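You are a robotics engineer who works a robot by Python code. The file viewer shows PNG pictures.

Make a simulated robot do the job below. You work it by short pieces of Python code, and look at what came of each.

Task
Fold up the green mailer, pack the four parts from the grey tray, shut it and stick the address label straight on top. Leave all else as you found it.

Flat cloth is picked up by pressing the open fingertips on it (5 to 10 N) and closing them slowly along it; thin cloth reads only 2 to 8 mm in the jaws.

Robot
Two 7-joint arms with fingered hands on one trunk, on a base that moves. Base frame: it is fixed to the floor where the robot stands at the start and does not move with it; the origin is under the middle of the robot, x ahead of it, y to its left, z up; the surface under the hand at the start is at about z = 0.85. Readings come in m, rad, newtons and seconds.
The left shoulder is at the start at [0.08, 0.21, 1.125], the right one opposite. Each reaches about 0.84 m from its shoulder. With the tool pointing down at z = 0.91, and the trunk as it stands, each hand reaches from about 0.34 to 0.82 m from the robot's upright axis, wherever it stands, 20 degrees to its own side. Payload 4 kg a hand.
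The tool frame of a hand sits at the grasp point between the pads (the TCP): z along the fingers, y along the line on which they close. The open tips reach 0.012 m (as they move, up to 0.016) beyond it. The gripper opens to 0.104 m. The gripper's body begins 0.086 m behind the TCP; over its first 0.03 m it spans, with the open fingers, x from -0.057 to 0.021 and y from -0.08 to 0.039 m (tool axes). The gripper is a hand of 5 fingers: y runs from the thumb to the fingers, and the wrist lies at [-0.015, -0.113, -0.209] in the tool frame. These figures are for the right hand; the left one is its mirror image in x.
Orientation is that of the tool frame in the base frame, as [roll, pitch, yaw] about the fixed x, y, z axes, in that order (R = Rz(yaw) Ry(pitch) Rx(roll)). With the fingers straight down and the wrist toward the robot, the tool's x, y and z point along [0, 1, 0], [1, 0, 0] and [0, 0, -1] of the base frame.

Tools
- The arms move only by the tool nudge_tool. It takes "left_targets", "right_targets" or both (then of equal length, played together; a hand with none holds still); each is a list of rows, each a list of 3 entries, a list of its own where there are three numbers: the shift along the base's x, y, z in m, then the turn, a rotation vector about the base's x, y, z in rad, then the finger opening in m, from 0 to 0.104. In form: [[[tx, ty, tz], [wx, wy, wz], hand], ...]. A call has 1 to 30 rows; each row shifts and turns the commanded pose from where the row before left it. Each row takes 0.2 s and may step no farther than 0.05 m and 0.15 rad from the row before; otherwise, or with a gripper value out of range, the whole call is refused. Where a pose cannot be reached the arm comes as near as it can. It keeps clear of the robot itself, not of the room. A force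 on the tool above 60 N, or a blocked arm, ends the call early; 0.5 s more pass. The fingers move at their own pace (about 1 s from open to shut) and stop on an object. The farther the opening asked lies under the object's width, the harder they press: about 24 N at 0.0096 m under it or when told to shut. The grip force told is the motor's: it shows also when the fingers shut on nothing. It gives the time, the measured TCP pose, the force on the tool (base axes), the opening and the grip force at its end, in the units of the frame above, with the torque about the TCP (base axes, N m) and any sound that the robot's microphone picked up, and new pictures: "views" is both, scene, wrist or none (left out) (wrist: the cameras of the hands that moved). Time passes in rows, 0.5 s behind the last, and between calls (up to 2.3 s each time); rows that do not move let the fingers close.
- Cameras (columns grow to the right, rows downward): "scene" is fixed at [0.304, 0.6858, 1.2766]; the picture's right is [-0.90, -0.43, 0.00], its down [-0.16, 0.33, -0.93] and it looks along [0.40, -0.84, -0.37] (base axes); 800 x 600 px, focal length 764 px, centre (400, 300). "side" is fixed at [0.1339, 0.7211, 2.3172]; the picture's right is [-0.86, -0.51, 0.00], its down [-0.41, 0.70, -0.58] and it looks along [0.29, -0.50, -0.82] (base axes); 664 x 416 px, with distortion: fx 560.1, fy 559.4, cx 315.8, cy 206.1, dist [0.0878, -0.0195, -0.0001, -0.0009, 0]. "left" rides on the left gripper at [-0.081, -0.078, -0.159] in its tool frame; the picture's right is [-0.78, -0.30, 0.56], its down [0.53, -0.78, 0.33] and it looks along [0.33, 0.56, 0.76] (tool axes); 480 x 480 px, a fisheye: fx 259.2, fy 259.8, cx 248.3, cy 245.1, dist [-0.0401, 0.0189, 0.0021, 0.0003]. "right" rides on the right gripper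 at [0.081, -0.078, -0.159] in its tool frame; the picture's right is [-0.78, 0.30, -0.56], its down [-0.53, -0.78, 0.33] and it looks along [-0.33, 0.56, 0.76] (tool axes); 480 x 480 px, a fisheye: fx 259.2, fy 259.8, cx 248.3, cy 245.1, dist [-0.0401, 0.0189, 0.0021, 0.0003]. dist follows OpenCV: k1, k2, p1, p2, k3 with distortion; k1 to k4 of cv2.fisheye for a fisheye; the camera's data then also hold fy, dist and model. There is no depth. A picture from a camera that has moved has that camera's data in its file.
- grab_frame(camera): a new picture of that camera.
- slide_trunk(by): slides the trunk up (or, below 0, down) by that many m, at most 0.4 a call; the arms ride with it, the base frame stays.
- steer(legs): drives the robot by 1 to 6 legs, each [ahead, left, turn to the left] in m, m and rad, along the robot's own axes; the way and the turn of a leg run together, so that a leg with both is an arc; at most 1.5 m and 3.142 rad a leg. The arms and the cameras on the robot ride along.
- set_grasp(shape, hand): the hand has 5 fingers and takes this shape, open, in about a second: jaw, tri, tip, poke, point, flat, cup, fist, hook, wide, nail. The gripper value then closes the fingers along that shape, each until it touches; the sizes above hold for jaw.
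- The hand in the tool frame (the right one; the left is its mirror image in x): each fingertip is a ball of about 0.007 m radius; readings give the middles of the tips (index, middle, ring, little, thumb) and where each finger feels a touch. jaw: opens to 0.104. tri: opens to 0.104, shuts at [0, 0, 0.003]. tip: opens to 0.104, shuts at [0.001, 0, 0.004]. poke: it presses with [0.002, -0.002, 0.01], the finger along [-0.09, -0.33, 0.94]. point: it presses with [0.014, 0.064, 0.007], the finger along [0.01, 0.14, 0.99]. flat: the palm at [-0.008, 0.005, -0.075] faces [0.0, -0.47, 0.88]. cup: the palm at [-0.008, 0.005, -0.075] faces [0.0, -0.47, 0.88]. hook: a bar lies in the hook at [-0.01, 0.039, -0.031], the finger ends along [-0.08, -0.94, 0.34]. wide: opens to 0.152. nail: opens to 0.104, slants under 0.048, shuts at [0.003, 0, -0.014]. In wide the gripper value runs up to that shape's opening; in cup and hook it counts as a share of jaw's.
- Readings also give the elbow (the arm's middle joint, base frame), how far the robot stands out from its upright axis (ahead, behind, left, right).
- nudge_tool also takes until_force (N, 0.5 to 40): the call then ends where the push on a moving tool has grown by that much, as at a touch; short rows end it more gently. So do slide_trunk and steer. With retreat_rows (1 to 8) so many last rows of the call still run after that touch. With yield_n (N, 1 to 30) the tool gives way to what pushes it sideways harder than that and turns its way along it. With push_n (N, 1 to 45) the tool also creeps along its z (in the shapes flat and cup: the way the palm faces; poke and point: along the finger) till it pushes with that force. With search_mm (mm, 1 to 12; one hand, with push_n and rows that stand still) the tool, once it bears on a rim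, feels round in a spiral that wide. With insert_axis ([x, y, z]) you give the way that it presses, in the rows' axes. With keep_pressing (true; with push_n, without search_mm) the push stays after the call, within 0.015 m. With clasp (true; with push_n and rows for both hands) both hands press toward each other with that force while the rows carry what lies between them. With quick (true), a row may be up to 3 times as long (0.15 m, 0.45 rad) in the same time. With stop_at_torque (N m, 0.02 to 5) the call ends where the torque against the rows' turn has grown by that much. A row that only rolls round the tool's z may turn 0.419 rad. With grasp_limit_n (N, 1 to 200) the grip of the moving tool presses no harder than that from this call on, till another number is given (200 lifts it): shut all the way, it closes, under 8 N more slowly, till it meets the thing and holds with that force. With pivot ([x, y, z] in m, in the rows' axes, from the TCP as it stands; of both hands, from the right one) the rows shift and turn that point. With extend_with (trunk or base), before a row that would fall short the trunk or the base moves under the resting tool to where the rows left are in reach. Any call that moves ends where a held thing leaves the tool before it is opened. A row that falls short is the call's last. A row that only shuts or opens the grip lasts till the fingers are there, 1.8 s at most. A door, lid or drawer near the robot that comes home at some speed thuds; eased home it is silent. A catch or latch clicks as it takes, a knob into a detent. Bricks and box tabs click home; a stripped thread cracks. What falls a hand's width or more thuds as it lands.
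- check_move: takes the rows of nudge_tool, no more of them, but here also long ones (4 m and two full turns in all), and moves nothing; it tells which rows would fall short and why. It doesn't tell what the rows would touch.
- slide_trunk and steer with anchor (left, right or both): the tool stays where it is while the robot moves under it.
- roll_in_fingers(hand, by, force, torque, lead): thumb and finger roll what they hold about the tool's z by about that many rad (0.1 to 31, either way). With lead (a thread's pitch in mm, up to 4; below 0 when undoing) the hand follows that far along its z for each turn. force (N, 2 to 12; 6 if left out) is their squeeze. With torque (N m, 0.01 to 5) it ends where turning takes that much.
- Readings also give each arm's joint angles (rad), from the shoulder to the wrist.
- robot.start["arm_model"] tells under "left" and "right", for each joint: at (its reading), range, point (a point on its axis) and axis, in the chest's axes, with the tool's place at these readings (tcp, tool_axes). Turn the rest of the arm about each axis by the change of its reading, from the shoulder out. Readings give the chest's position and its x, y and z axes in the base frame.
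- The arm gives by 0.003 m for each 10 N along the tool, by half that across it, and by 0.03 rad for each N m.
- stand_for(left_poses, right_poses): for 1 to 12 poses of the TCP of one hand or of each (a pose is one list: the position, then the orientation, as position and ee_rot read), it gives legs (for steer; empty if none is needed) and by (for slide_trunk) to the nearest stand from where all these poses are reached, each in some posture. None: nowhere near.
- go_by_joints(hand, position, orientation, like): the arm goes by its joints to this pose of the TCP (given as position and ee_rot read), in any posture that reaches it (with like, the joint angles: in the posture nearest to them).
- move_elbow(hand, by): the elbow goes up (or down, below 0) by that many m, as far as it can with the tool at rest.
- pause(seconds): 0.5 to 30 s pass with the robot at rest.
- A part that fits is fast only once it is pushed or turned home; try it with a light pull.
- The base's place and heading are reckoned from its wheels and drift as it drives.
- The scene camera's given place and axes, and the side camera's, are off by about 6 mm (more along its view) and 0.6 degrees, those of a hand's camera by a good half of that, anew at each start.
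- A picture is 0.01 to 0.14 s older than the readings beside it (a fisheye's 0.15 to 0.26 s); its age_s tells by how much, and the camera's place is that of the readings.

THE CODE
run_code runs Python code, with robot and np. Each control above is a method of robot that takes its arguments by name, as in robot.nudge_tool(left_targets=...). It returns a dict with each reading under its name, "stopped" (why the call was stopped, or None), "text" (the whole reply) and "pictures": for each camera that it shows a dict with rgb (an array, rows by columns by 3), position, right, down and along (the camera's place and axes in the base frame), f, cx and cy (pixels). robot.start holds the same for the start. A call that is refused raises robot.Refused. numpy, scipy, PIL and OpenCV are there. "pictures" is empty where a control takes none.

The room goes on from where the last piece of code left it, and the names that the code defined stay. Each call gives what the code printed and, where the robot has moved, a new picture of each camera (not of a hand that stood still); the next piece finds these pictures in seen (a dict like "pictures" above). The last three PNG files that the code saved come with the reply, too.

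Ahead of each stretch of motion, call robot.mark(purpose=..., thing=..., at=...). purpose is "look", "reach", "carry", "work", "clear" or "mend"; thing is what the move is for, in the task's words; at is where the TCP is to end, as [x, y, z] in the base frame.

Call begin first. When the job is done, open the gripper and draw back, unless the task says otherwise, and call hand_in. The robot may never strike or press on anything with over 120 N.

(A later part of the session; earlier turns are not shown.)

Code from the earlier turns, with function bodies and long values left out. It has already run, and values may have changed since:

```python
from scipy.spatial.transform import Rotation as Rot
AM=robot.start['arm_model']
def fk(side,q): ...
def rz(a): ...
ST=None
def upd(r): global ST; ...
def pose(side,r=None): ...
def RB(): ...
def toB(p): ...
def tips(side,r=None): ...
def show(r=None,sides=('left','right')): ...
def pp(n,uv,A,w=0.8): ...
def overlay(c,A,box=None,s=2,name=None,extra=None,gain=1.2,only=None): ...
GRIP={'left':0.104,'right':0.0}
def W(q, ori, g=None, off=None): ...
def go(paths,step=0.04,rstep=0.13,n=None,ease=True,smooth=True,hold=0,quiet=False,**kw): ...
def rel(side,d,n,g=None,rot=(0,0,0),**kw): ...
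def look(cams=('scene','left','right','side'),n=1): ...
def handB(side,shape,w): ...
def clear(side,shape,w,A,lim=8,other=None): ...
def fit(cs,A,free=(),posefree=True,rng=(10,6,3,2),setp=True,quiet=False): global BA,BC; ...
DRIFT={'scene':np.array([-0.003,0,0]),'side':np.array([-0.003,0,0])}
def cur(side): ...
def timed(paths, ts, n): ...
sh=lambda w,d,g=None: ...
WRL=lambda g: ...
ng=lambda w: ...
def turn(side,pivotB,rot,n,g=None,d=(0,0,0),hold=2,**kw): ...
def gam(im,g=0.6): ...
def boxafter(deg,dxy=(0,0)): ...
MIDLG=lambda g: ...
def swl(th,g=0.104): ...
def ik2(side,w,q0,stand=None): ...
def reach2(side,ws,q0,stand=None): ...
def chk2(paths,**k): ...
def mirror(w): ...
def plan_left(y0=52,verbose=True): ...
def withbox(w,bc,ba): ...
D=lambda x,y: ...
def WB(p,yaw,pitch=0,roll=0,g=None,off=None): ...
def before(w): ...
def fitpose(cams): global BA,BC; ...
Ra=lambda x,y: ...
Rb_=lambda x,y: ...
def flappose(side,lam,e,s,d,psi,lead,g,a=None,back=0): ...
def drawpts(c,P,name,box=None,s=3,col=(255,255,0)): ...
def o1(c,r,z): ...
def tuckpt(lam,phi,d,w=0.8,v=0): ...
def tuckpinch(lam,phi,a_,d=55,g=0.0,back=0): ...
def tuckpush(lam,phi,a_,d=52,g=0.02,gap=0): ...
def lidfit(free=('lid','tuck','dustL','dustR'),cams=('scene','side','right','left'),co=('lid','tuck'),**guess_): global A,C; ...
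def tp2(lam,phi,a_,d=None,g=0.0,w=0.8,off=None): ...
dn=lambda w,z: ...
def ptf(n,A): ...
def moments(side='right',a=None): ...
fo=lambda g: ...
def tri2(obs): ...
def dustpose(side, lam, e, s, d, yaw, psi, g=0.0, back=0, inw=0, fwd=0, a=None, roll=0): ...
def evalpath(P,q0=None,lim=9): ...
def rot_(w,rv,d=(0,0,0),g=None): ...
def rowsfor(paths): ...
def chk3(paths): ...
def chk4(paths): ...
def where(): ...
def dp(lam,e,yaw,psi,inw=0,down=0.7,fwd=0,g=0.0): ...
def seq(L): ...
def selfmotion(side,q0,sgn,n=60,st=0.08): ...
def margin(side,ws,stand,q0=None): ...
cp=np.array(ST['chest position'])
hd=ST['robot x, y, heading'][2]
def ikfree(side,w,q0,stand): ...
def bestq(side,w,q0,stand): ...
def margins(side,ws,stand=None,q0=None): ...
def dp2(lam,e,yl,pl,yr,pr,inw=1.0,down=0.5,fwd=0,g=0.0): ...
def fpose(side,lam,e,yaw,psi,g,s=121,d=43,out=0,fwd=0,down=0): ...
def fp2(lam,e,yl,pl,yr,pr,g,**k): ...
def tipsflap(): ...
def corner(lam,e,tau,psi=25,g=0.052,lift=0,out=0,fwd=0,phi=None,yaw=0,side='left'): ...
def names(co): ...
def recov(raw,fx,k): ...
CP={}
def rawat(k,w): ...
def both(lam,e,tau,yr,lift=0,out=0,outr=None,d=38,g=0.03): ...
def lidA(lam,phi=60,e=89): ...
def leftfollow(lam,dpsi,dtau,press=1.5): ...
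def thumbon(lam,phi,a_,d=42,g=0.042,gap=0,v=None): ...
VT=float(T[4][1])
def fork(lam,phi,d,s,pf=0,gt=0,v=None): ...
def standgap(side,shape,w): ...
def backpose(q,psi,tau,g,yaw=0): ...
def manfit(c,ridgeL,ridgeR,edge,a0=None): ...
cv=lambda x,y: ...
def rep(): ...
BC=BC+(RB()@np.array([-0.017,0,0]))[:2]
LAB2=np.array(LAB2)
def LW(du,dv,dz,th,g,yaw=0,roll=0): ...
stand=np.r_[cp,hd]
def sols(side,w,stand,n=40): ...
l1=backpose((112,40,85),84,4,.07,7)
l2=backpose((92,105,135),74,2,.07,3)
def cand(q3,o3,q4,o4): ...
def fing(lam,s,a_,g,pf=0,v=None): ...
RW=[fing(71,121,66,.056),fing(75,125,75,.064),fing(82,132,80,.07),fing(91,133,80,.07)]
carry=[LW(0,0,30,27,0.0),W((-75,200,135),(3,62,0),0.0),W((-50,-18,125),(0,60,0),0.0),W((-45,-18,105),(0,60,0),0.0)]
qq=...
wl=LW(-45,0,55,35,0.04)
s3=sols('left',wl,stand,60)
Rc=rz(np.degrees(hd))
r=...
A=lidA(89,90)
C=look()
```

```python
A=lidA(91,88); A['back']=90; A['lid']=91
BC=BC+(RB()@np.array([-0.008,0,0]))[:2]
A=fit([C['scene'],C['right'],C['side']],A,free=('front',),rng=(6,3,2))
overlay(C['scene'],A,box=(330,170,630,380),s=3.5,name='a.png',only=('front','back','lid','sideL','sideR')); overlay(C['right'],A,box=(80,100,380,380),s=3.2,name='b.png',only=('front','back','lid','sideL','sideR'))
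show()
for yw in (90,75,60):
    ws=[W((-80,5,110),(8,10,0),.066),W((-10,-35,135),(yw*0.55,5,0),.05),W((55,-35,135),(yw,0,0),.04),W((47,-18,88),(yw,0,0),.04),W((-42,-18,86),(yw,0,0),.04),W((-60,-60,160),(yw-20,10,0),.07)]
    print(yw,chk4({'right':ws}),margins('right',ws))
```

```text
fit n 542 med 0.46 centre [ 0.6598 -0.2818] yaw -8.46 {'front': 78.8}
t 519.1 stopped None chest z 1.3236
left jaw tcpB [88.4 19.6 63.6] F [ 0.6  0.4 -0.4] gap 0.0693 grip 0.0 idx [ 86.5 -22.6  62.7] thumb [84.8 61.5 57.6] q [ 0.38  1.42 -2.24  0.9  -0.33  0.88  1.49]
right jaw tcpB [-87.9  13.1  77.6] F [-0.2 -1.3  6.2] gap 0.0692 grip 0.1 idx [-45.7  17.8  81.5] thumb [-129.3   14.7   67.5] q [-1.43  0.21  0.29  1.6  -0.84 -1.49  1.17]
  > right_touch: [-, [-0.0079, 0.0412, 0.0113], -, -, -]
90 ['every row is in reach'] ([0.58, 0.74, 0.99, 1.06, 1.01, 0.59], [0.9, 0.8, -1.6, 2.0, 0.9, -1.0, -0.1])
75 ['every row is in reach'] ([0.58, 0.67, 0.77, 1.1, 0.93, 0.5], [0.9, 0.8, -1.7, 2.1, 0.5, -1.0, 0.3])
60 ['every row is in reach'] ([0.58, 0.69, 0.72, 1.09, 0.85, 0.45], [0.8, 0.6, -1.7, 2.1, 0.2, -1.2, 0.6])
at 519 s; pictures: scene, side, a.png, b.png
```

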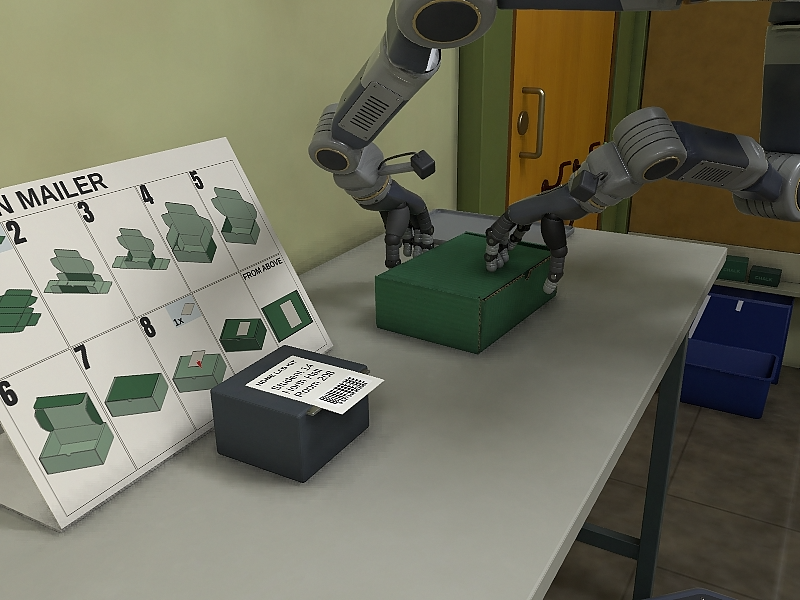

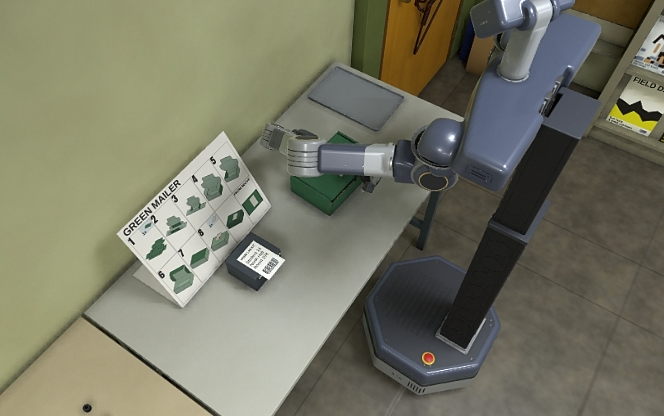

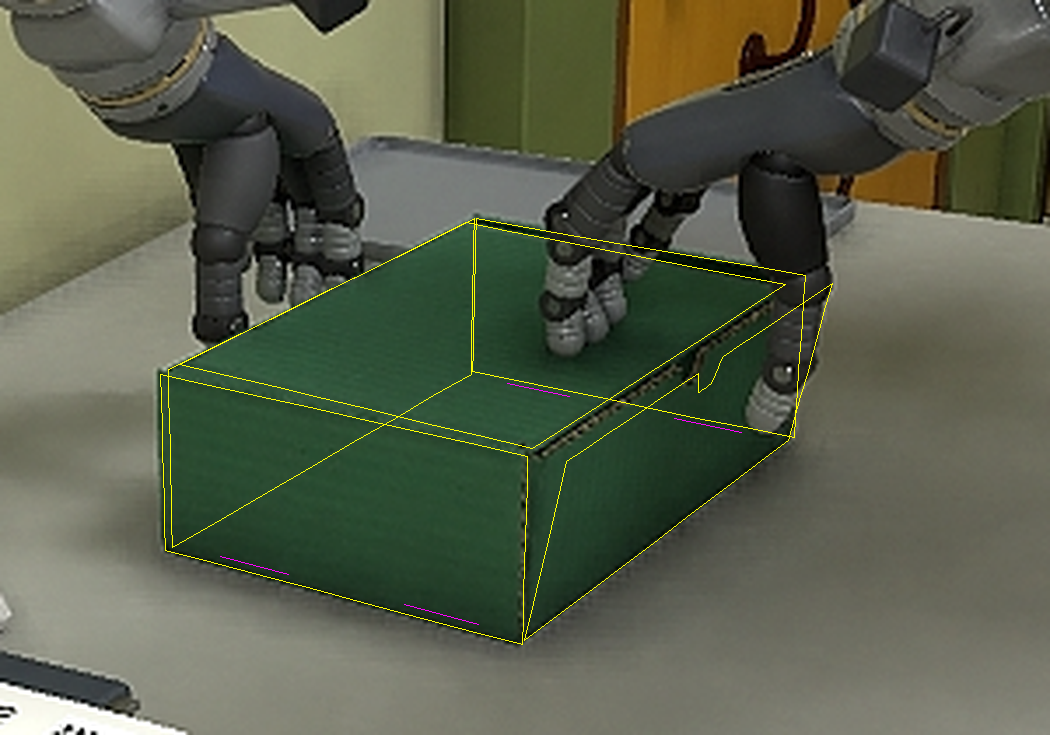

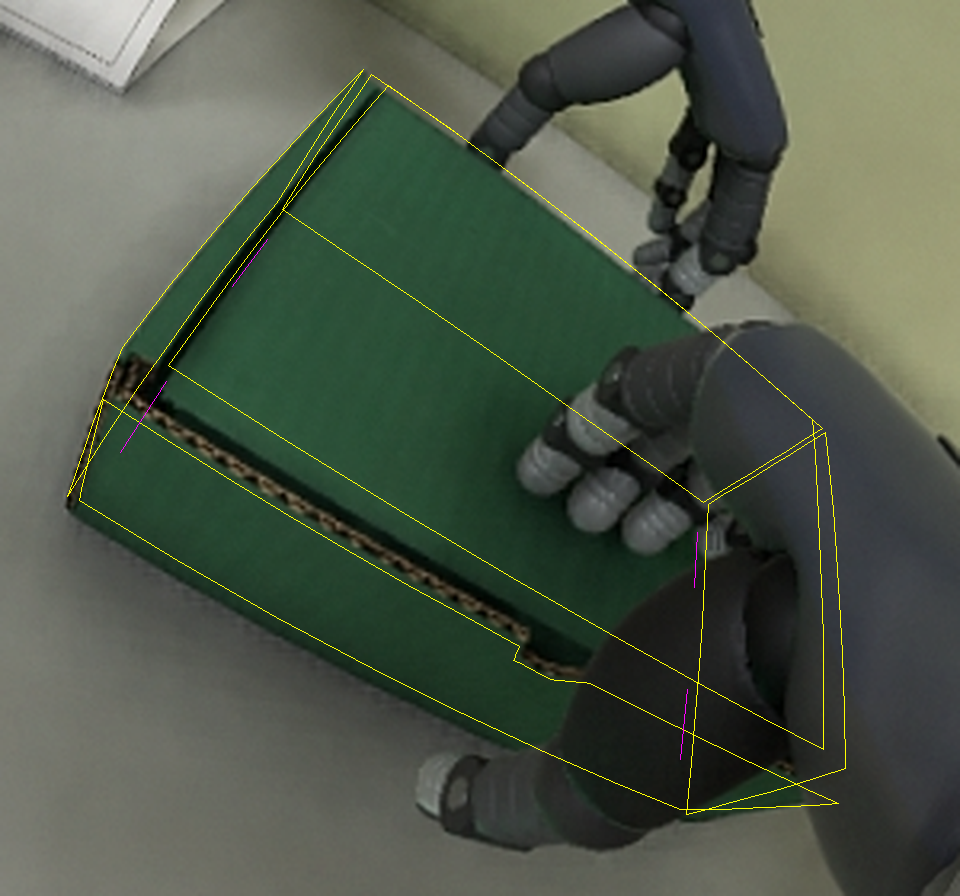

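```python
A['front']=86.5; A['back']=92; A['lid']=89
l1=backpose((112,40,85),84,4,.07,7); l2=backpose((95,105,135),74,2,.07,3)
LP=[l1,l2,W((25,190,170),(-75,50,0),0.06),W((-45,300,165),(-50,68,0),0.05),LW(-45,0,40,32,0.04)]
RP=[W((-87,12,104),(0,10,0),.068),W((-62,-5,124),(14,8,0),.062),W((-15,-24,135),(40,4,0),.052),W((32,-32,135),(66,1,0),.044),W((52,-32,132),(80,0,0),.04)]
ts=[0.11,0.27,0.53,0.76,1.0]; n=29
rows=timed({'left':LP,'right':RP},ts,n)
print({k:(round(max(np.linalg.norm(r[0]) for r in v),3),round(max(np.linalg.norm(r[1]) for r in v),3)) for k,v in rows.items()})
def simrows(rows,lim=15):
    P_={s:pose(s) for s in ('left','right')}; G_=dict(GRIP)
    for i in range(len(list(rows.values())[0])):
        for k,v in rows.items():
            s=k[:-8]; p,Rm=P_[s]; P_[s]=(p+np.array(v[i][0]),Rot.from_rotvec(v[i][1]).as_matrix()@Rm); G_[s]=v[i][2]
        wl=(*P_['left'],G_['left']); wr=(*P_['right'],G_['right'])
        Xw,X,Rr,Nn=handB('left','jaw',wl); dd=(np.linalg.norm(Xw-np.clip(Xw,[0.64,0.065,0.85],[0.765,0.183,0.925]),axis=1)*1e3-Rr).min()
        print(i,'L',clear('left','jaw',wl,A,lim,('right','jaw',wr))[:70],'| stand',standgap('left','jaw',wl)[0],'disp',round(dd),'| R',clear('right','jaw',wr,A,lim)[:60])
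simrows(rows)
t=robot.check_move(**rows)['text']; print([l[:260] for l in t.split('\n') if 'short' in l or 'every row' in l])
```

```text
{'left_targets': (np.float64(0.024), np.float64(0.147)), 'right_targets': (np.float64(0.01), np.float64(0.072))}
0 L back:th2 3; lid:th1 4; back:th1 4; lid:th2 5; back:idx1 6; lid:idx1 7; | stand 89 disp 244 | R lid:mid1 4; lid:idx1 4; lid:ring1 8;
1 L back:th2 12; lid:th2 13; lid:th1 13; back:th1 14; | stand 82 disp 243 | R lid:mid1 11; lid:idx1 12;
2 L  | stand 75 disp 241 | R 
3 L  | stand 73 disp 237 | R 
4 L  | stand 69 disp 228 | R 
5 L  | stand 66 disp 219 | R 
6 L  | stand 65 disp 210 | R 
7 L  | stand 69 disp 200 | R 
8 L  | stand 75 disp 184 | R 
9 L  | stand 78 disp 168 | R 
10 L  | stand 83 disp 154 | R 
11 L  | stand 90 disp 140 | R 
12 L  | stand 98 disp 127 | R 
13 L  | stand 107 disp 114 | R 
14 L  | stand 114 disp 100 | R 
15 L  | stand 120 disp 90 | R 
16 L  | stand 128 disp 80 | R 
17 L  | stand 137 disp 68 | R 
18 L  | stand 146 disp 59 | R 
19 L  | stand 156 disp 56 | R 
20 L  | stand 164 disp 55 | R 
21 L  | stand 174 disp 55 | R 
22 L  | stand 185 disp 49 | R 
23 L  | stand 194 disp 45 | R 
24 L  | stand 204 disp 46 | R 
25 L  | stand 214 disp 51 | R 
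26 L  | stand 223 disp 60 | R 
27 L  | stand 230 disp 70 | R 
28 L  | stand 234 disp 71 | R 
['left hand would fall short: row 27, 28, 29 (row 27: joint 1, 3 at its end (1 is at the shoulder); short by 0.024 m and 0.157 rad; another posture of the arm reaches the last pose; with extend_with the robot looks for a place from which the rows are in reach)']
at 519 s; pictures: scene, side
```

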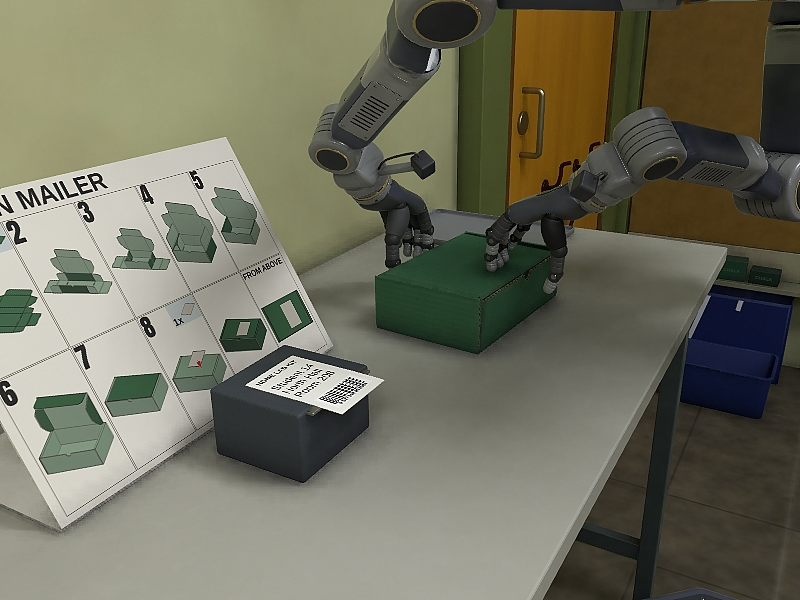

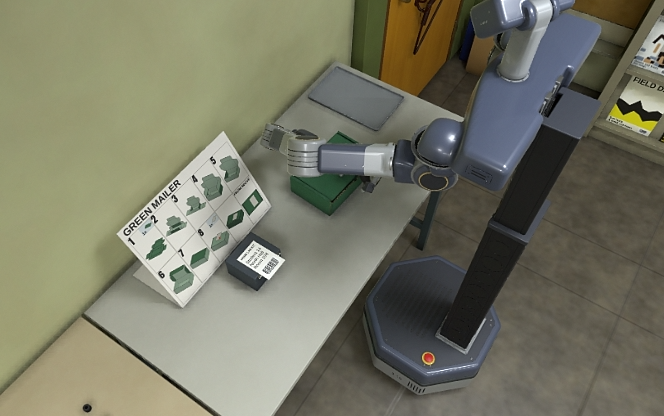

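```python
cp=np.array([0.2113,-0.3183,1.3235]); stand=np.r_[cp,hd]
def family(side,w,q0,stand,steps=60,ds=0.1):
    rg=np.array(AM[side]['range']); q0,_=ikfree(side,w,q0,stand); out=[q0]
    for sg in (1,-1):
        q=q0.copy(); prev=None; L=[]
        for i in range(steps):
            pp_,RR,P_,A_=fk(side,q); nv=np.linalg.svd(np.vstack([np.cross(A_,pp_-P_).T,0.3*A_.T]))[2][-1]
            if prev is None: nv=nv*sg*np.sign(nv[2])
            elif nv@prev<0: nv=-nv
            prev=nv; q,_=ikfree(side,w,q+ds*nv,stand)
            if np.min(np.minimum(q-rg[:,0],rg[:,1]-q))<0.02: break
            L.append(q)
        out=out+L if sg==1 else L[::-1]+out
    return out
qq=np.array(ST['left_joint angles'])
FAM=[]
for w in LP[:4]:
    qq,_=ikfree('left',w,qq,stand); F=family('left',w,qq,stand); FAM.append((qq,F)); print('min-change',np.round(qq,2),'family',np.round(F[0],2),np.round(F[-1],2))
Fe=family('left',LP[4],[0.91,-0.02,0.62,1.47,-1.52,1.52,1.45],stand)
for q in Fe[::5]: print(np.round(q,2),np.round(cp+Rc@fk('left',q)[2][3],2))
for k in (2,3):
    qs=FAM[k][0]; res=[]
    for qe in Fe:
        P_=np.array([cp+Rc@fk('left',qs+(qe-qs)*t)[0] for t in np.linspace(0,1,15)]); res.append((np.linalg.norm(np.diff(P_,axis=0),axis=1).sum(),qe,P_))
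    print('from',k,'straight',np.linalg.norm(LP[4][0]-LP[k][0]).round(2))
    for l,qe,P_ in res[::6]: print(round(l,2),np.round(qe,2),'zmin',P_[:,2].min().round(3),'mid',np.round(P_[7],2))
```

```text
min-change [ 0.39  1.42 -2.21  0.78 -0.3   0.98  1.48] family [ 0.29  1.52 -2.54  0.78  0.14  0.97  1.31] [-0.15  0.85  0.52  0.78 -2.79  1.72  1.5 ]
min-change [ 0.61  1.45 -2.12  0.81 -0.25  1.2   1.28] family [ 0.48  1.58 -2.54  0.81  0.25  1.2   1.09] [-0.02  0.91  0.67  0.81 -2.79  1.98  1.32]
min-change [ 1.07  1.2  -1.99  0.83 -0.04  1.52  1.03] family [ 0.9   1.4  -2.54  0.83  0.56  1.58  0.78] [ 0.68  0.65 -0.09  0.83 -1.61  1.99  1.45]
min-change [ 1.5   1.01 -1.98  0.79  0.08  1.65  0.91] family [ 1.32  1.21 -2.53  0.79  0.68  1.75  0.67] [ 1.12  0.51 -0.18  0.79 -1.31  1.98  1.38]
[ 1.84 -0.01 -0.29  1.36 -1.48  1.56  1.35] [ 0.3  -0.13  1.02]
[ 1.48 -0.01  0.06  1.36 -1.48  1.55  1.35] [ 0.3  -0.13  1.02]
[ 1.13 -0.01  0.41  1.36 -1.48  1.55  1.35] [ 0.3  -0.13  1.02]
[ 0.77 -0.01  0.76  1.36 -1.47  1.55  1.35] [ 0.3  -0.13  1.02]
[ 0.41 -0.01  1.11  1.36 -1.47  1.54  1.35] [ 0.3  -0.13  1.02]
[ 0.05 -0.05  1.43  1.36 -1.42  1.51  1.35] [ 0.29 -0.13  1.02]
[-0.17 -0.26  1.39  1.36 -1.14  1.3   1.28] [ 0.22 -0.11  1.03]
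[-0.33 -0.48  1.25  1.36 -0.82  1.11  1.15] [ 0.17 -0.07  1.06]
[-0.47 -0.67  1.12  1.36 -0.47  0.99  0.96] [ 0.13 -0.03  1.09]
[-0.61 -0.84  0.98  1.36 -0.1   0.94  0.74] [0.12 0.02 1.13]
[-0.75 -0.98  0.84  1.36  0.26  0.95  0.51] [0.12 0.07 1.17]
[-0.92 -1.12  0.68  1.36  0.62  1.04  0.3 ] [0.14 0.11 1.21]
from 2 straight 0.27
0.35 [ 1.84 -0.01 -0.29  1.36 -1.48  1.56  1.35] zmin 0.964 mid [ 0.7  -0.05  1.06]
0.46 [ 1.41 -0.01  0.13  1.36 -1.48  1.55  1.35] zmin 0.964 mid [ 0.73 -0.08  1.11]
0.57 [ 0.98 -0.01  0.55  1.36 -1.48  1.55  1.35] zmin 0.964 mid [ 0.75 -0.1   1.15]
0.67 [ 0.56 -0.01  0.97  1.36 -1.47  1.55  1.35] zmin 0.964 mid [ 0.77 -0.13  1.19]
0.76 [ 0.12 -0.03  1.38  1.36 -1.44  1.52  1.35] zmin 0.964 mid [ 0.77 -0.16  1.23]
0.8 [-0.17 -0.26  1.39  1.36 -1.14  1.3   1.28] zmin 0.964 mid [ 0.77 -0.21  1.21]
0.82 [-0.36 -0.52  1.22  1.36 -0.75  1.08  1.12] zmin 0.956 mid [ 0.77 -0.25  1.17]
0.86 [-0.53 -0.74  1.06  1.36 -0.32  0.96  0.87] zmin 0.934 mid [ 0.75 -0.29  1.14]
0.92 [-0.69 -0.93  0.9   1.36  0.12  0.94  0.6 ] zmin 0.904 mid [ 0.72 -0.32  1.11]
0.99 [-0.88 -1.09  0.71  1.36  0.55  1.01  0.34] zmin 0.88 mid [ 0.69 -0.35  1.08]
from 3 straight 0.15
0.27 [ 1.84 -0.01 -0.29  1.36 -1.48  1.56  1.35] zmin 0.964 mid [0.67 0.01 1.06]
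0.37 [ 1.41 -0.01  0.13  1.36 -1.48  1.55  1.35] zmin 0.964 mid [ 0.7  -0.01  1.1 ]
0.46 [ 0.98 -0.01  0.55  1.36 -1.48  1.55  1.35] zmin 0.964 mid [ 0.72 -0.02  1.13]
0.54 [ 0.56 -0.01  0.97  1.36 -1.47  1.55  1.35] zmin 0.964 mid [ 0.74 -0.04  1.17]
0.62 [ 0.12 -0.03  1.38  1.36 -1.44  1.52  1.35] zmin 0.964 mid [ 0.75 -0.07  1.2 ]
0.65 [-0.17 -0.26  1.39  1.36 -1.14  1.3   1.28] zmin 0.964 mid [ 0.76 -0.11  1.18]
0.69 [-0.36 -0.52  1.22  1.36 -0.75  1.08  1.12] zmin 0.954 mid [ 0.76 -0.15  1.14]
0.76 [-0.53 -0.74  1.06  1.36 -0.32  0.96  0.87] zmin 0.93 mid [ 0.75 -0.18  1.11]
0.83 [-0.69 -0.93  0.9   1.36  0.12  0.94  0.6 ] zmin 0.901 mid [ 0.73 -0.21  1.07]
0.93 [-0.88 -1.09  0.71  1.36  0.55  1.01  0.34] zmin 0.879 mid [ 0.7  -0.25  1.05]
at 519 s; pictures: none, as the robot has not moved
```

```python
from scipy.optimize import minimize
qs=FAM[2][0]; qe=ikfree('left',LP[4],[-0.17,-0.26,1.39,1.36,-1.14,1.3,1.28],stand)[0]
def jpath(qa,qb,n=9):
    out=[]
    for t in np.linspace(0,1,n):
        p,Rm,P_,_=fk('left',qa+(qb-qa)*t); out.append((cp+Rc@p,Rc@Rm,0.05,cp+Rc@P_[3]))
    return out
def cost(qm):
    L=jpath(qs,qm)+jpath(qm,qe)[1:]; P_=np.array([w[0] for w in L])
    c=np.linalg.norm(np.diff(P_,axis=0),axis=1).sum()+0.1*sum(np.linalg.norm(Rot.from_matrix(b[1]@a[1].T).as_rotvec()) for a,b in zip(L[:-1],L[1:]))
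    c+=5*np.maximum(0,0.995-P_[:-3,2]).sum()+0.01*(np.abs(qm-qs).max()+np.abs(qe-qm).max())+np.maximum(0,np.abs(qm[0])-1.65)
    return c
s=minimize(cost,[1.5,0.1,-0.1,1.36,-1.4,1.55,1.35],method='Powell',options=dict(maxfev=1500,xtol=1e-2,ftol=1e-3)); qm=s.x; print(np.round(qm,2),s.fun)
for w in jpath(qs,qm)+jpath(qm,qe)[1:]:
    Xw,X,Rr,Nn=handB('left','jaw',w[:3]); dd=(np.linalg.norm(Xw-np.clip(Xw,[0.64,0.065,0.85],[0.765,0.183,0.925]),axis=1)*1e3-Rr).min()
    print(np.round(w[0],3),'z',np.round(w[1][:,2],2),'elbow',np.round(w[3],2),'stand',standgap('left','jaw',w[:3])[0],'disp',round(dd),clear('left','jaw',w[:3],A,40,('right','jaw',RP[-1])))
```

```text
[ 1.64  0.25 -0.83  1.3  -1.22  1.54  1.56] 0.614884751619706
[ 0.712 -0.098  1.02 ] z [ 0.09 -0.76 -0.64] elbow [0.44 0.13 1.22] stand 114 disp 96 
[ 0.696 -0.113  1.02 ] z [ 0.08 -0.81 -0.58] elbow [0.42 0.13 1.19] stand 128 disp 81 
[ 0.686 -0.121  1.025] z [ 0.11 -0.84 -0.53] elbow [0.39 0.12 1.15] stand 140 disp 71 
[ 0.682 -0.123  1.031] z [ 0.15 -0.86 -0.49] elbow [0.37 0.1  1.12] stand 148 disp 66 
[ 0.681 -0.117  1.037] z [ 0.23 -0.86 -0.46] elbow [0.34 0.08 1.1 ] stand 152 disp 65 
[ 0.682 -0.102  1.041] z [ 0.32 -0.84 -0.44] elbow [0.32 0.05 1.07] stand 154 disp 68 
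[ 0.682 -0.081  1.042] z [ 0.42 -0.8  -0.44] elbow [0.31 0.02 1.05] stand 157 disp 76 
[ 0.679 -0.053  1.037] z [ 0.52 -0.73 -0.44] elbow [ 0.3  -0.01  1.04] stand 160 disp 82 
[ 0.67  -0.021  1.025] z [ 0.6  -0.65 -0.47] elbow [ 0.29 -0.05  1.03] stand 163 disp 89 
[ 0.688 -0.02   1.042] z [ 0.69 -0.62 -0.38] elbow [ 0.3  -0.07  1.03] stand 160 disp 87 
[ 0.694 -0.017  1.046] z [ 0.76 -0.57 -0.32] elbow [ 0.31 -0.09  1.02] stand 156 disp 82 
[ 0.69  -0.01   1.036] z [ 0.81 -0.52 -0.29] elbow [ 0.3  -0.11  1.02] stand 154 disp 78 
[0.677 0.002 1.018] z [ 0.84 -0.45 -0.3 ] elbow [ 0.29 -0.13  1.02] stand 157 disp 75 
[0.655 0.02  0.995] z [ 0.86 -0.37 -0.34] elbow [ 0.28 -0.14  1.03] stand 166 disp 50 
[0.628 0.047 0.974] z [ 0.87 -0.28 -0.41] elbow [ 0.26 -0.14  1.03] stand 183 disp 29 
[0.598 0.083 0.962] z [ 0.86 -0.18 -0.48] elbow [ 0.24 -0.13  1.03] stand 207 disp 48 
[0.571 0.129 0.964] z [ 0.85 -0.06 -0.53] elbow [ 0.22 -0.11  1.03] stand 234 disp 73
at 519 s; pictures: none, as the robot has not moved
```

```python
LP3=[l1,l2,W((25,190,170),(-75,50,0),0.055)]
RP3=[W((-85,10,110),(2,10,0),.067),W((-35,-15,132),(30,6,0),.056),W((52,-32,135),(80,0,0),.04)]
rows=timed({'left':LP3,'right':RP3},[0.2,0.52,1.0],16)
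print({k:(round(max(np.linalg.norm(r[0]) for r in v),3),round(max(np.linalg.norm(r[1]) for r in v),3)) for k,v in rows.items()})
simrows(rows)
t=robot.check_move(**rows)['text']; ok=[l[:260] for l in t.split('\n') if 'short' in l or 'every row' in l]; print(ok)
if ok==['every row is in reach'] and max(np.linalg.norm(r[1]) for v in rows.values() for r in v)<0.15:
    robot.mark(purpose='reach',thing='address label',at=[float(x) for x in LW(10,0,0,25,0.03)[0]])
    r=upd(robot.nudge_tool(**rows)); GRIP['left']=0.055; GRIP['right']=0.04; show(r)
    C=look(('scene','right'))
    overlay(C['scene'],None,box=(330,170,630,380),s=3.5,name='a.png'); overlay(C['right'],None,s=2,name='b.png')
```

```text
{'left_targets': (np.float64(0.02), np.float64(0.092)), 'right_targets': (np.float64(0.016), np.float64(0.127))}
0 L back:th2 4; lid:th1 4; back:th1 4; lid:th2 5; back:idx1 6; lid:idx1 7; | stand 89 disp 243 | R lid:mid1 5; lid:idx1 5; lid:ring1 9;
1 L back:th2 13; lid:th2 13; lid:th1 14; back:th1 14; | stand 82 disp 243 | R lid:mid1 15;
2 L  | stand 75 disp 241 | R 
3 L  | stand 72 disp 236 | R 
4 L  | stand 68 disp 228 | R 
5 L  | stand 66 disp 219 | R 
6 L  | stand 65 disp 210 | R 
7 L  | stand 68 disp 201 | R 
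8 L  | stand 74 disp 185 | R 
9 L  | stand 77 disp 168 | R 
10 L  | stand 80 disp 152 | R 
11 L  | stand 86 disp 138 | R 
12 L  | stand 95 disp 124 | R 
13 L  | stand 105 disp 111 | R 
14 L  | stand 111 disp 101 | R 
15 L  | stand 114 disp 96 | R 
['every row is in reach']
t 522.9 stopped None chest z 1.3227
left jaw tcpB [ 26.3 190.5 169. ] F [-0.3 -0.3 -0.3] gap 0.0549 grip 0.0 idx [ 28.  165.3 193.2] thumb [ 20.7 209.4 140.2] q [ 1.09  1.21 -1.99  0.85 -0.05  1.51  1.02]
right jaw tcpB [ 52.1 -31.1 132.7] F [ 0.7 -0.2 -0.8] gap 0.0404 grip 0.1 idx [ 50.3  -3.1 128.7] thumb [ 47.2 -59.4 130. ] q [-0.64  0.63  0.49  1.37  0.3  -1.66 -1.08]
at 523 s; pictures: scene, right, left, side, a.png, b.png
```

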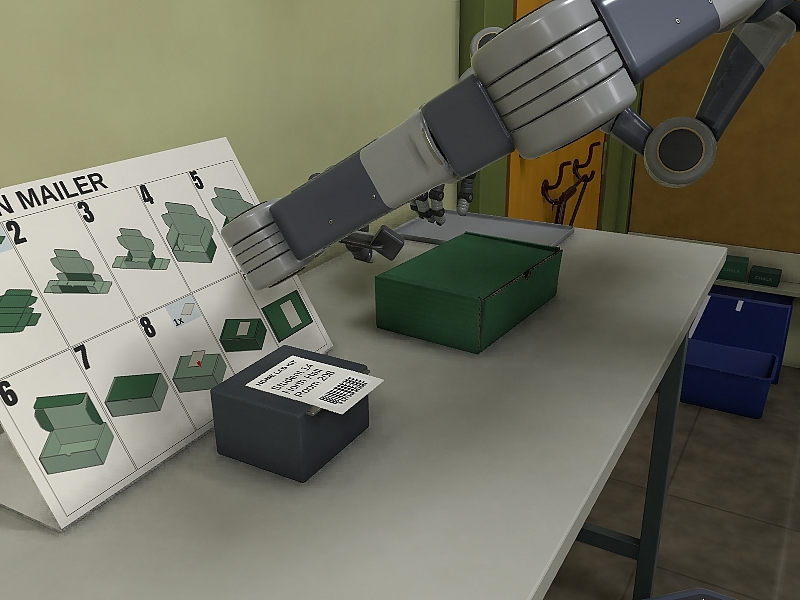

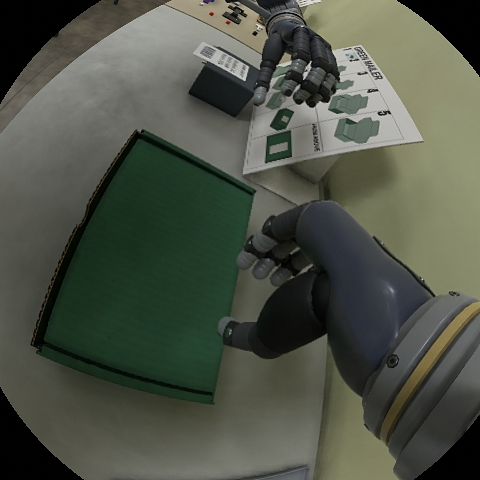

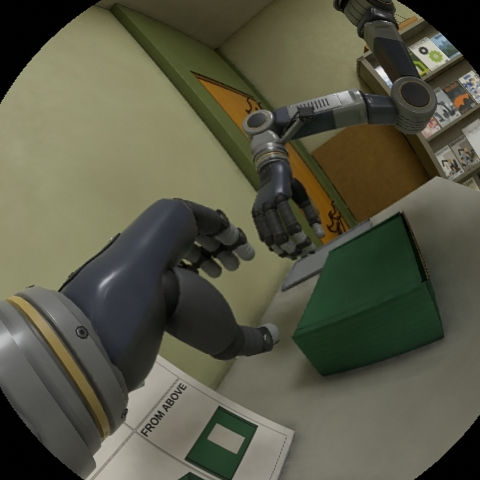

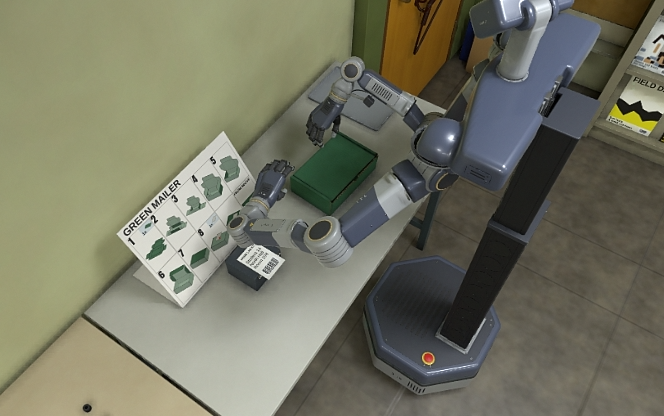

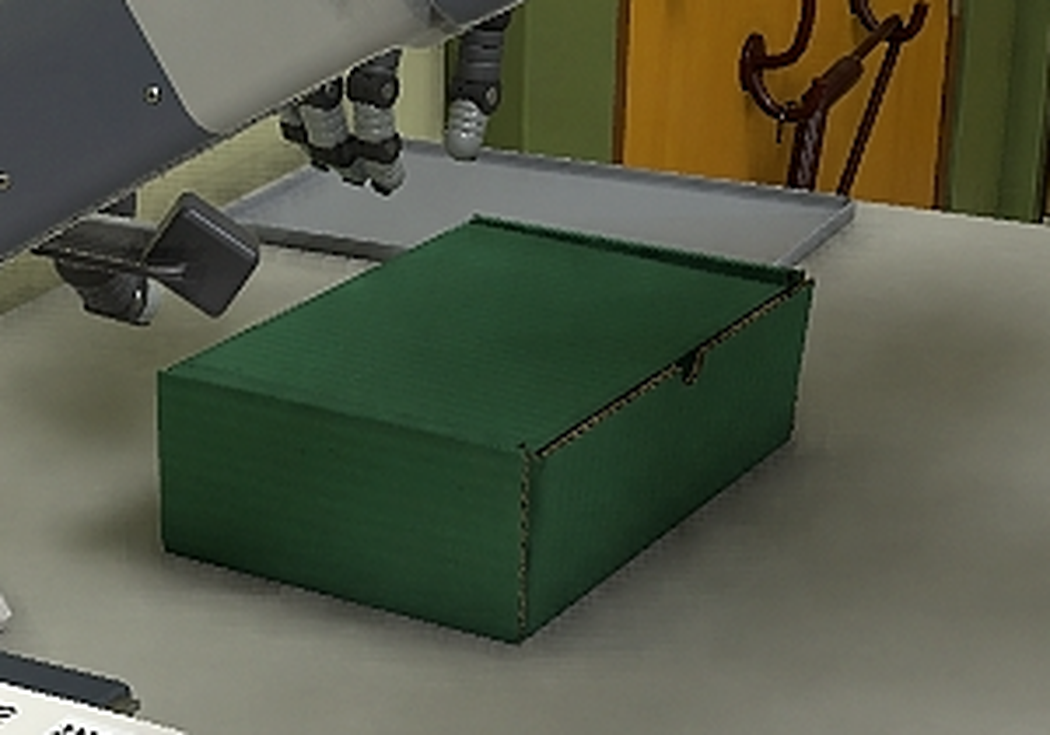

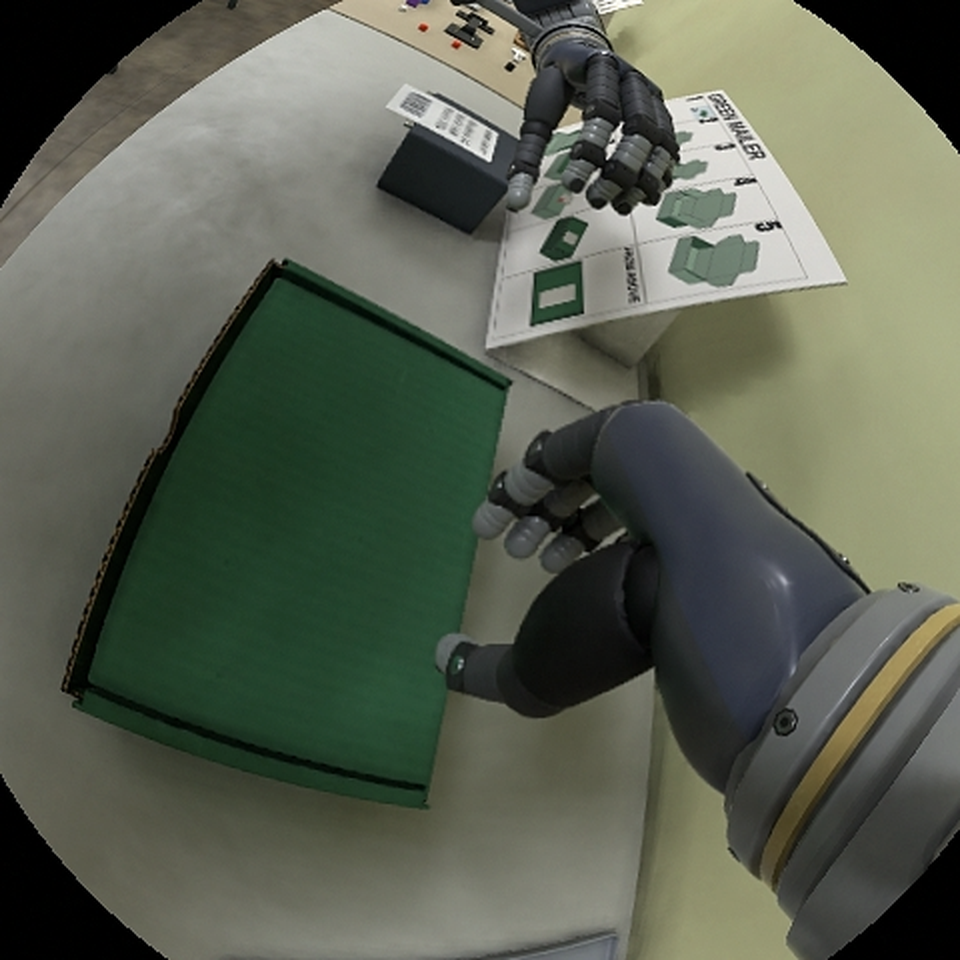

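```python
cp=np.array([0.2113,-0.3183,1.3226]); stand=np.r_[cp,hd]
wl=LW(-48,0,52,33,0.055)
qs=np.array(ST['left_joint angles']); qe=ikfree('left',wl,[-0.17,-0.26,1.39,1.36,-1.14,1.3,1.28],stand)[0]
s=minimize(cost,qm,method='Powell',options=dict(maxfev=1500,xtol=1e-2,ftol=1e-3)); qm=s.x; print(np.round(qm,2),np.round(qe,2))
mn=99
for w in jpath(qs,qm)+jpath(qm,qe)[1:]:
    Xw,X,Rr,Nn=handB('left','jaw',w[:3]); dd=(np.linalg.norm(Xw-np.clip(Xw,[0.612,0.065,0.85],[0.765,0.183,0.925]),axis=1)*1e3-Rr).min(); mn=min(mn,dd)
    print(np.round(w[0],3),round(dd),clear('left','jaw',w[:3],A,40,('right','jaw',cur('right'))),end='; ')
wm=jpath(qs,qm)[-1]
def gbj(side,w,q):
    r=upd(robot.go_by_joints(hand=side,position=[float(x) for x in w[0]],orientation=[float(x) for x in Rot.from_matrix(w[1]).as_euler('xyz')],like=[float(x) for x in q])); show(r,[side]); return r
if mn>22:
    r=gbj('left',wm,qm)
    if r['stopped'] is None and np.abs(np.array(ST['left_joint angles'])-qm).max()<0.35:
        r=gbj('left',wl,qe)
    C=look()
    overlay(C['left'],None,s=2,name='a.png',extra=LAB2)
```

```text
[ 1.65  0.23 -0.82  1.29 -1.23  1.54  1.56] [-0.15 -0.28  1.36  1.43 -1.15  1.28  1.34]
[ 0.709 -0.096  1.021] 96 ; [ 0.694 -0.111  1.021] 82 ; [ 0.685 -0.119  1.026] 71 ; [ 0.682 -0.121  1.032] 65 ; [ 0.681 -0.114  1.037] 62 ; [ 0.682 -0.099  1.04 ] 60 ; [ 0.683 -0.077  1.039] 62 ; [ 0.679 -0.05   1.032] 67 ; [ 0.669 -0.019  1.019] 69 ; [ 0.685 -0.018  1.035] 68 ; [ 0.69  -0.015  1.039] 65 ; [ 0.685 -0.009  1.031] 62 ; [0.671 0.003 1.015] 67 ; [0.649 0.021 0.995] 49 ; [0.622 0.048 0.978] 22 ; [0.593 0.085 0.97 ] 29 ; [0.568 0.13  0.976] 56 ;
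at 523 s; pictures: none, as the robot has not moved
```

```python
wl=LW(-52,0,62,34,0.055)
qe=ikfree('left',wl,[-0.15,-0.28,1.36,1.43,-1.15,1.28,1.34],stand)[0]
qm=qm+np.array([0,0.0,0,0.03,0,0,0])
mn=99
for w in jpath(qs,qm)+jpath(qm,qe)[1:]:
    Xw,X,Rr,Nn=handB('left','jaw',w[:3]); dd=(np.linalg.norm(Xw-np.clip(Xw,[0.612,0.065,0.85],[0.765,0.183,0.925]),axis=1)*1e3-Rr).min(); mn=min(mn,dd)
    print(np.round(w[0],3),round(dd),clear('left','jaw',w[:3],A,40,('right','jaw',cur('right'))),end='; ')
wm=jpath(qs,qm)[-1]
if mn>28:
    r=gbj('left',wm,qm)
    if r['stopped'] is None and np.abs(np.array(ST['left_joint angles'])-qm).max()<0.3:
        r=gbj('left',wl,qe)
    C=look()
    overlay(C['left'],None,s=2,name='a.png',extra=LAB2)
```

```text
[ 0.709 -0.096  1.021] 96 ; [ 0.693 -0.112  1.022] 82 ; [ 0.684 -0.122  1.027] 72 ; [ 0.681 -0.123  1.034] 67 ; [ 0.68  -0.117  1.041] 65 ; [ 0.681 -0.103  1.045] 65 ; [ 0.682 -0.081  1.045] 67 ; [ 0.679 -0.053  1.04 ] 74 ; [ 0.67  -0.021  1.028] 76 ; [ 0.685 -0.02   1.044] 77 ; [ 0.689 -0.017  1.048] 73 ; [ 0.683 -0.01   1.04 ] 70 ; [0.669 0.002 1.023] 74 ; [0.646 0.02  1.003] 55 ; [0.618 0.048 0.986] 29 ; [0.589 0.085 0.978] 37 ; [0.564 0.13  0.986] 64 ; t 526.1 stopped None chest z 1.3221
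left jaw tcpB [-28.5 258.9 177.7] F [-0.7 -0.6 -0.2] gap 0.0549 grip 0.0 idx [-14.3 246.5 207.2] thumb [-40.8 263.2 145.3] q [ 1.65  0.22 -0.79  1.33 -1.24  1.56  1.57]
t 530.0 stopped None chest z 1.3219
left jaw tcpB [-155.2  391.9  135. ] F [0.4 0.1 0.4] gap 0.0549 grip 0.1 idx [-132.6  388.9  161.6] thumb [-171.8  390.   104.3] q [-0.16 -0.36  1.32  1.48 -1.1   1.22  1.37]
at 530 s; pictures: scene, left, side, a.png
```

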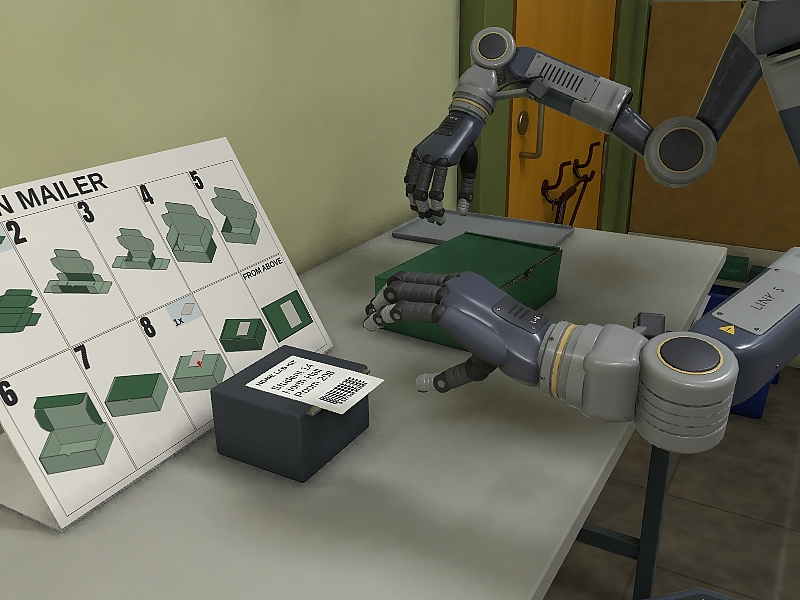

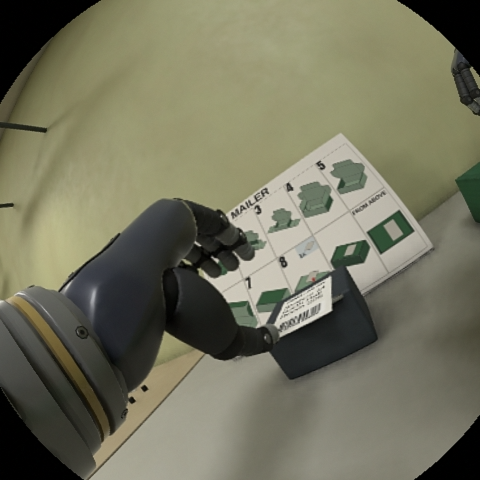

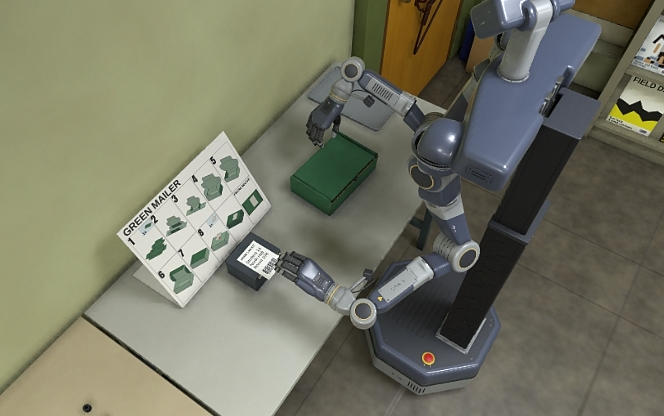

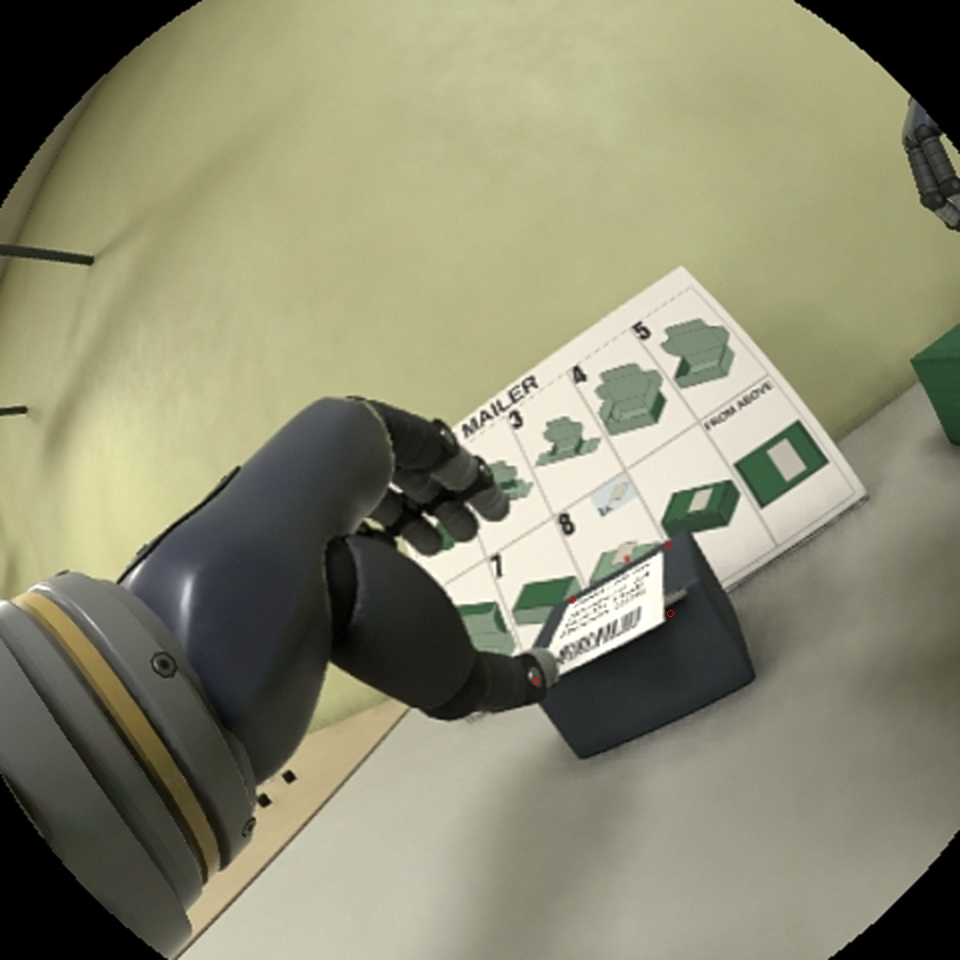

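```python
C=look(n=3)
T=tips('left')
overlay(C['scene'],None,box=(330,270,490,430),s=6,name='a.png',extra=np.r_[T,LAB2],gain=1.3)
overlay(C['side'],None,box=(235,235,315,295),s=12,name='b.png',extra=np.r_[T,LAB2],gain=1.1)
overlay(C['left'],None,box=(190,220,390,390),s=5,name='c.png',extra=np.r_[T,LAB2,[[0.6536,0.1826,0.85]]],gain=1.2)
print(np.round(T,4),CP,DRIFT)
```

```text
[[0.5858 0.1224 1.0116]
 [0.5877 0.1384 1.0121]
 [0.5856 0.155  1.0139]
 [0.5774 0.17   1.0239]
 [0.5473 0.1293 0.9543]] {'scene': array([-0.0002,  0.0017,  0.0005, -0.0004,  0.0047, -0.011 ]), 'side': array([-0.0007, -0.001 , -0.0002,  0.0044,  0.0012, -0.005 ]), 'right': array([ 0.001 , -0.0013, -0.0002,  0.0058, -0.0034,  0.0005]), 'left': array([ 0.0019, -0.0006, -0.0021,  0.0045, -0.0001,  0.0013])} {'scene': array([0.001 , 0.0005, 0.    ]), 'side': array([0.001 , 0.0005, 0.    ])}
at 530 s; pictures: a.png, b.png, c.png
```

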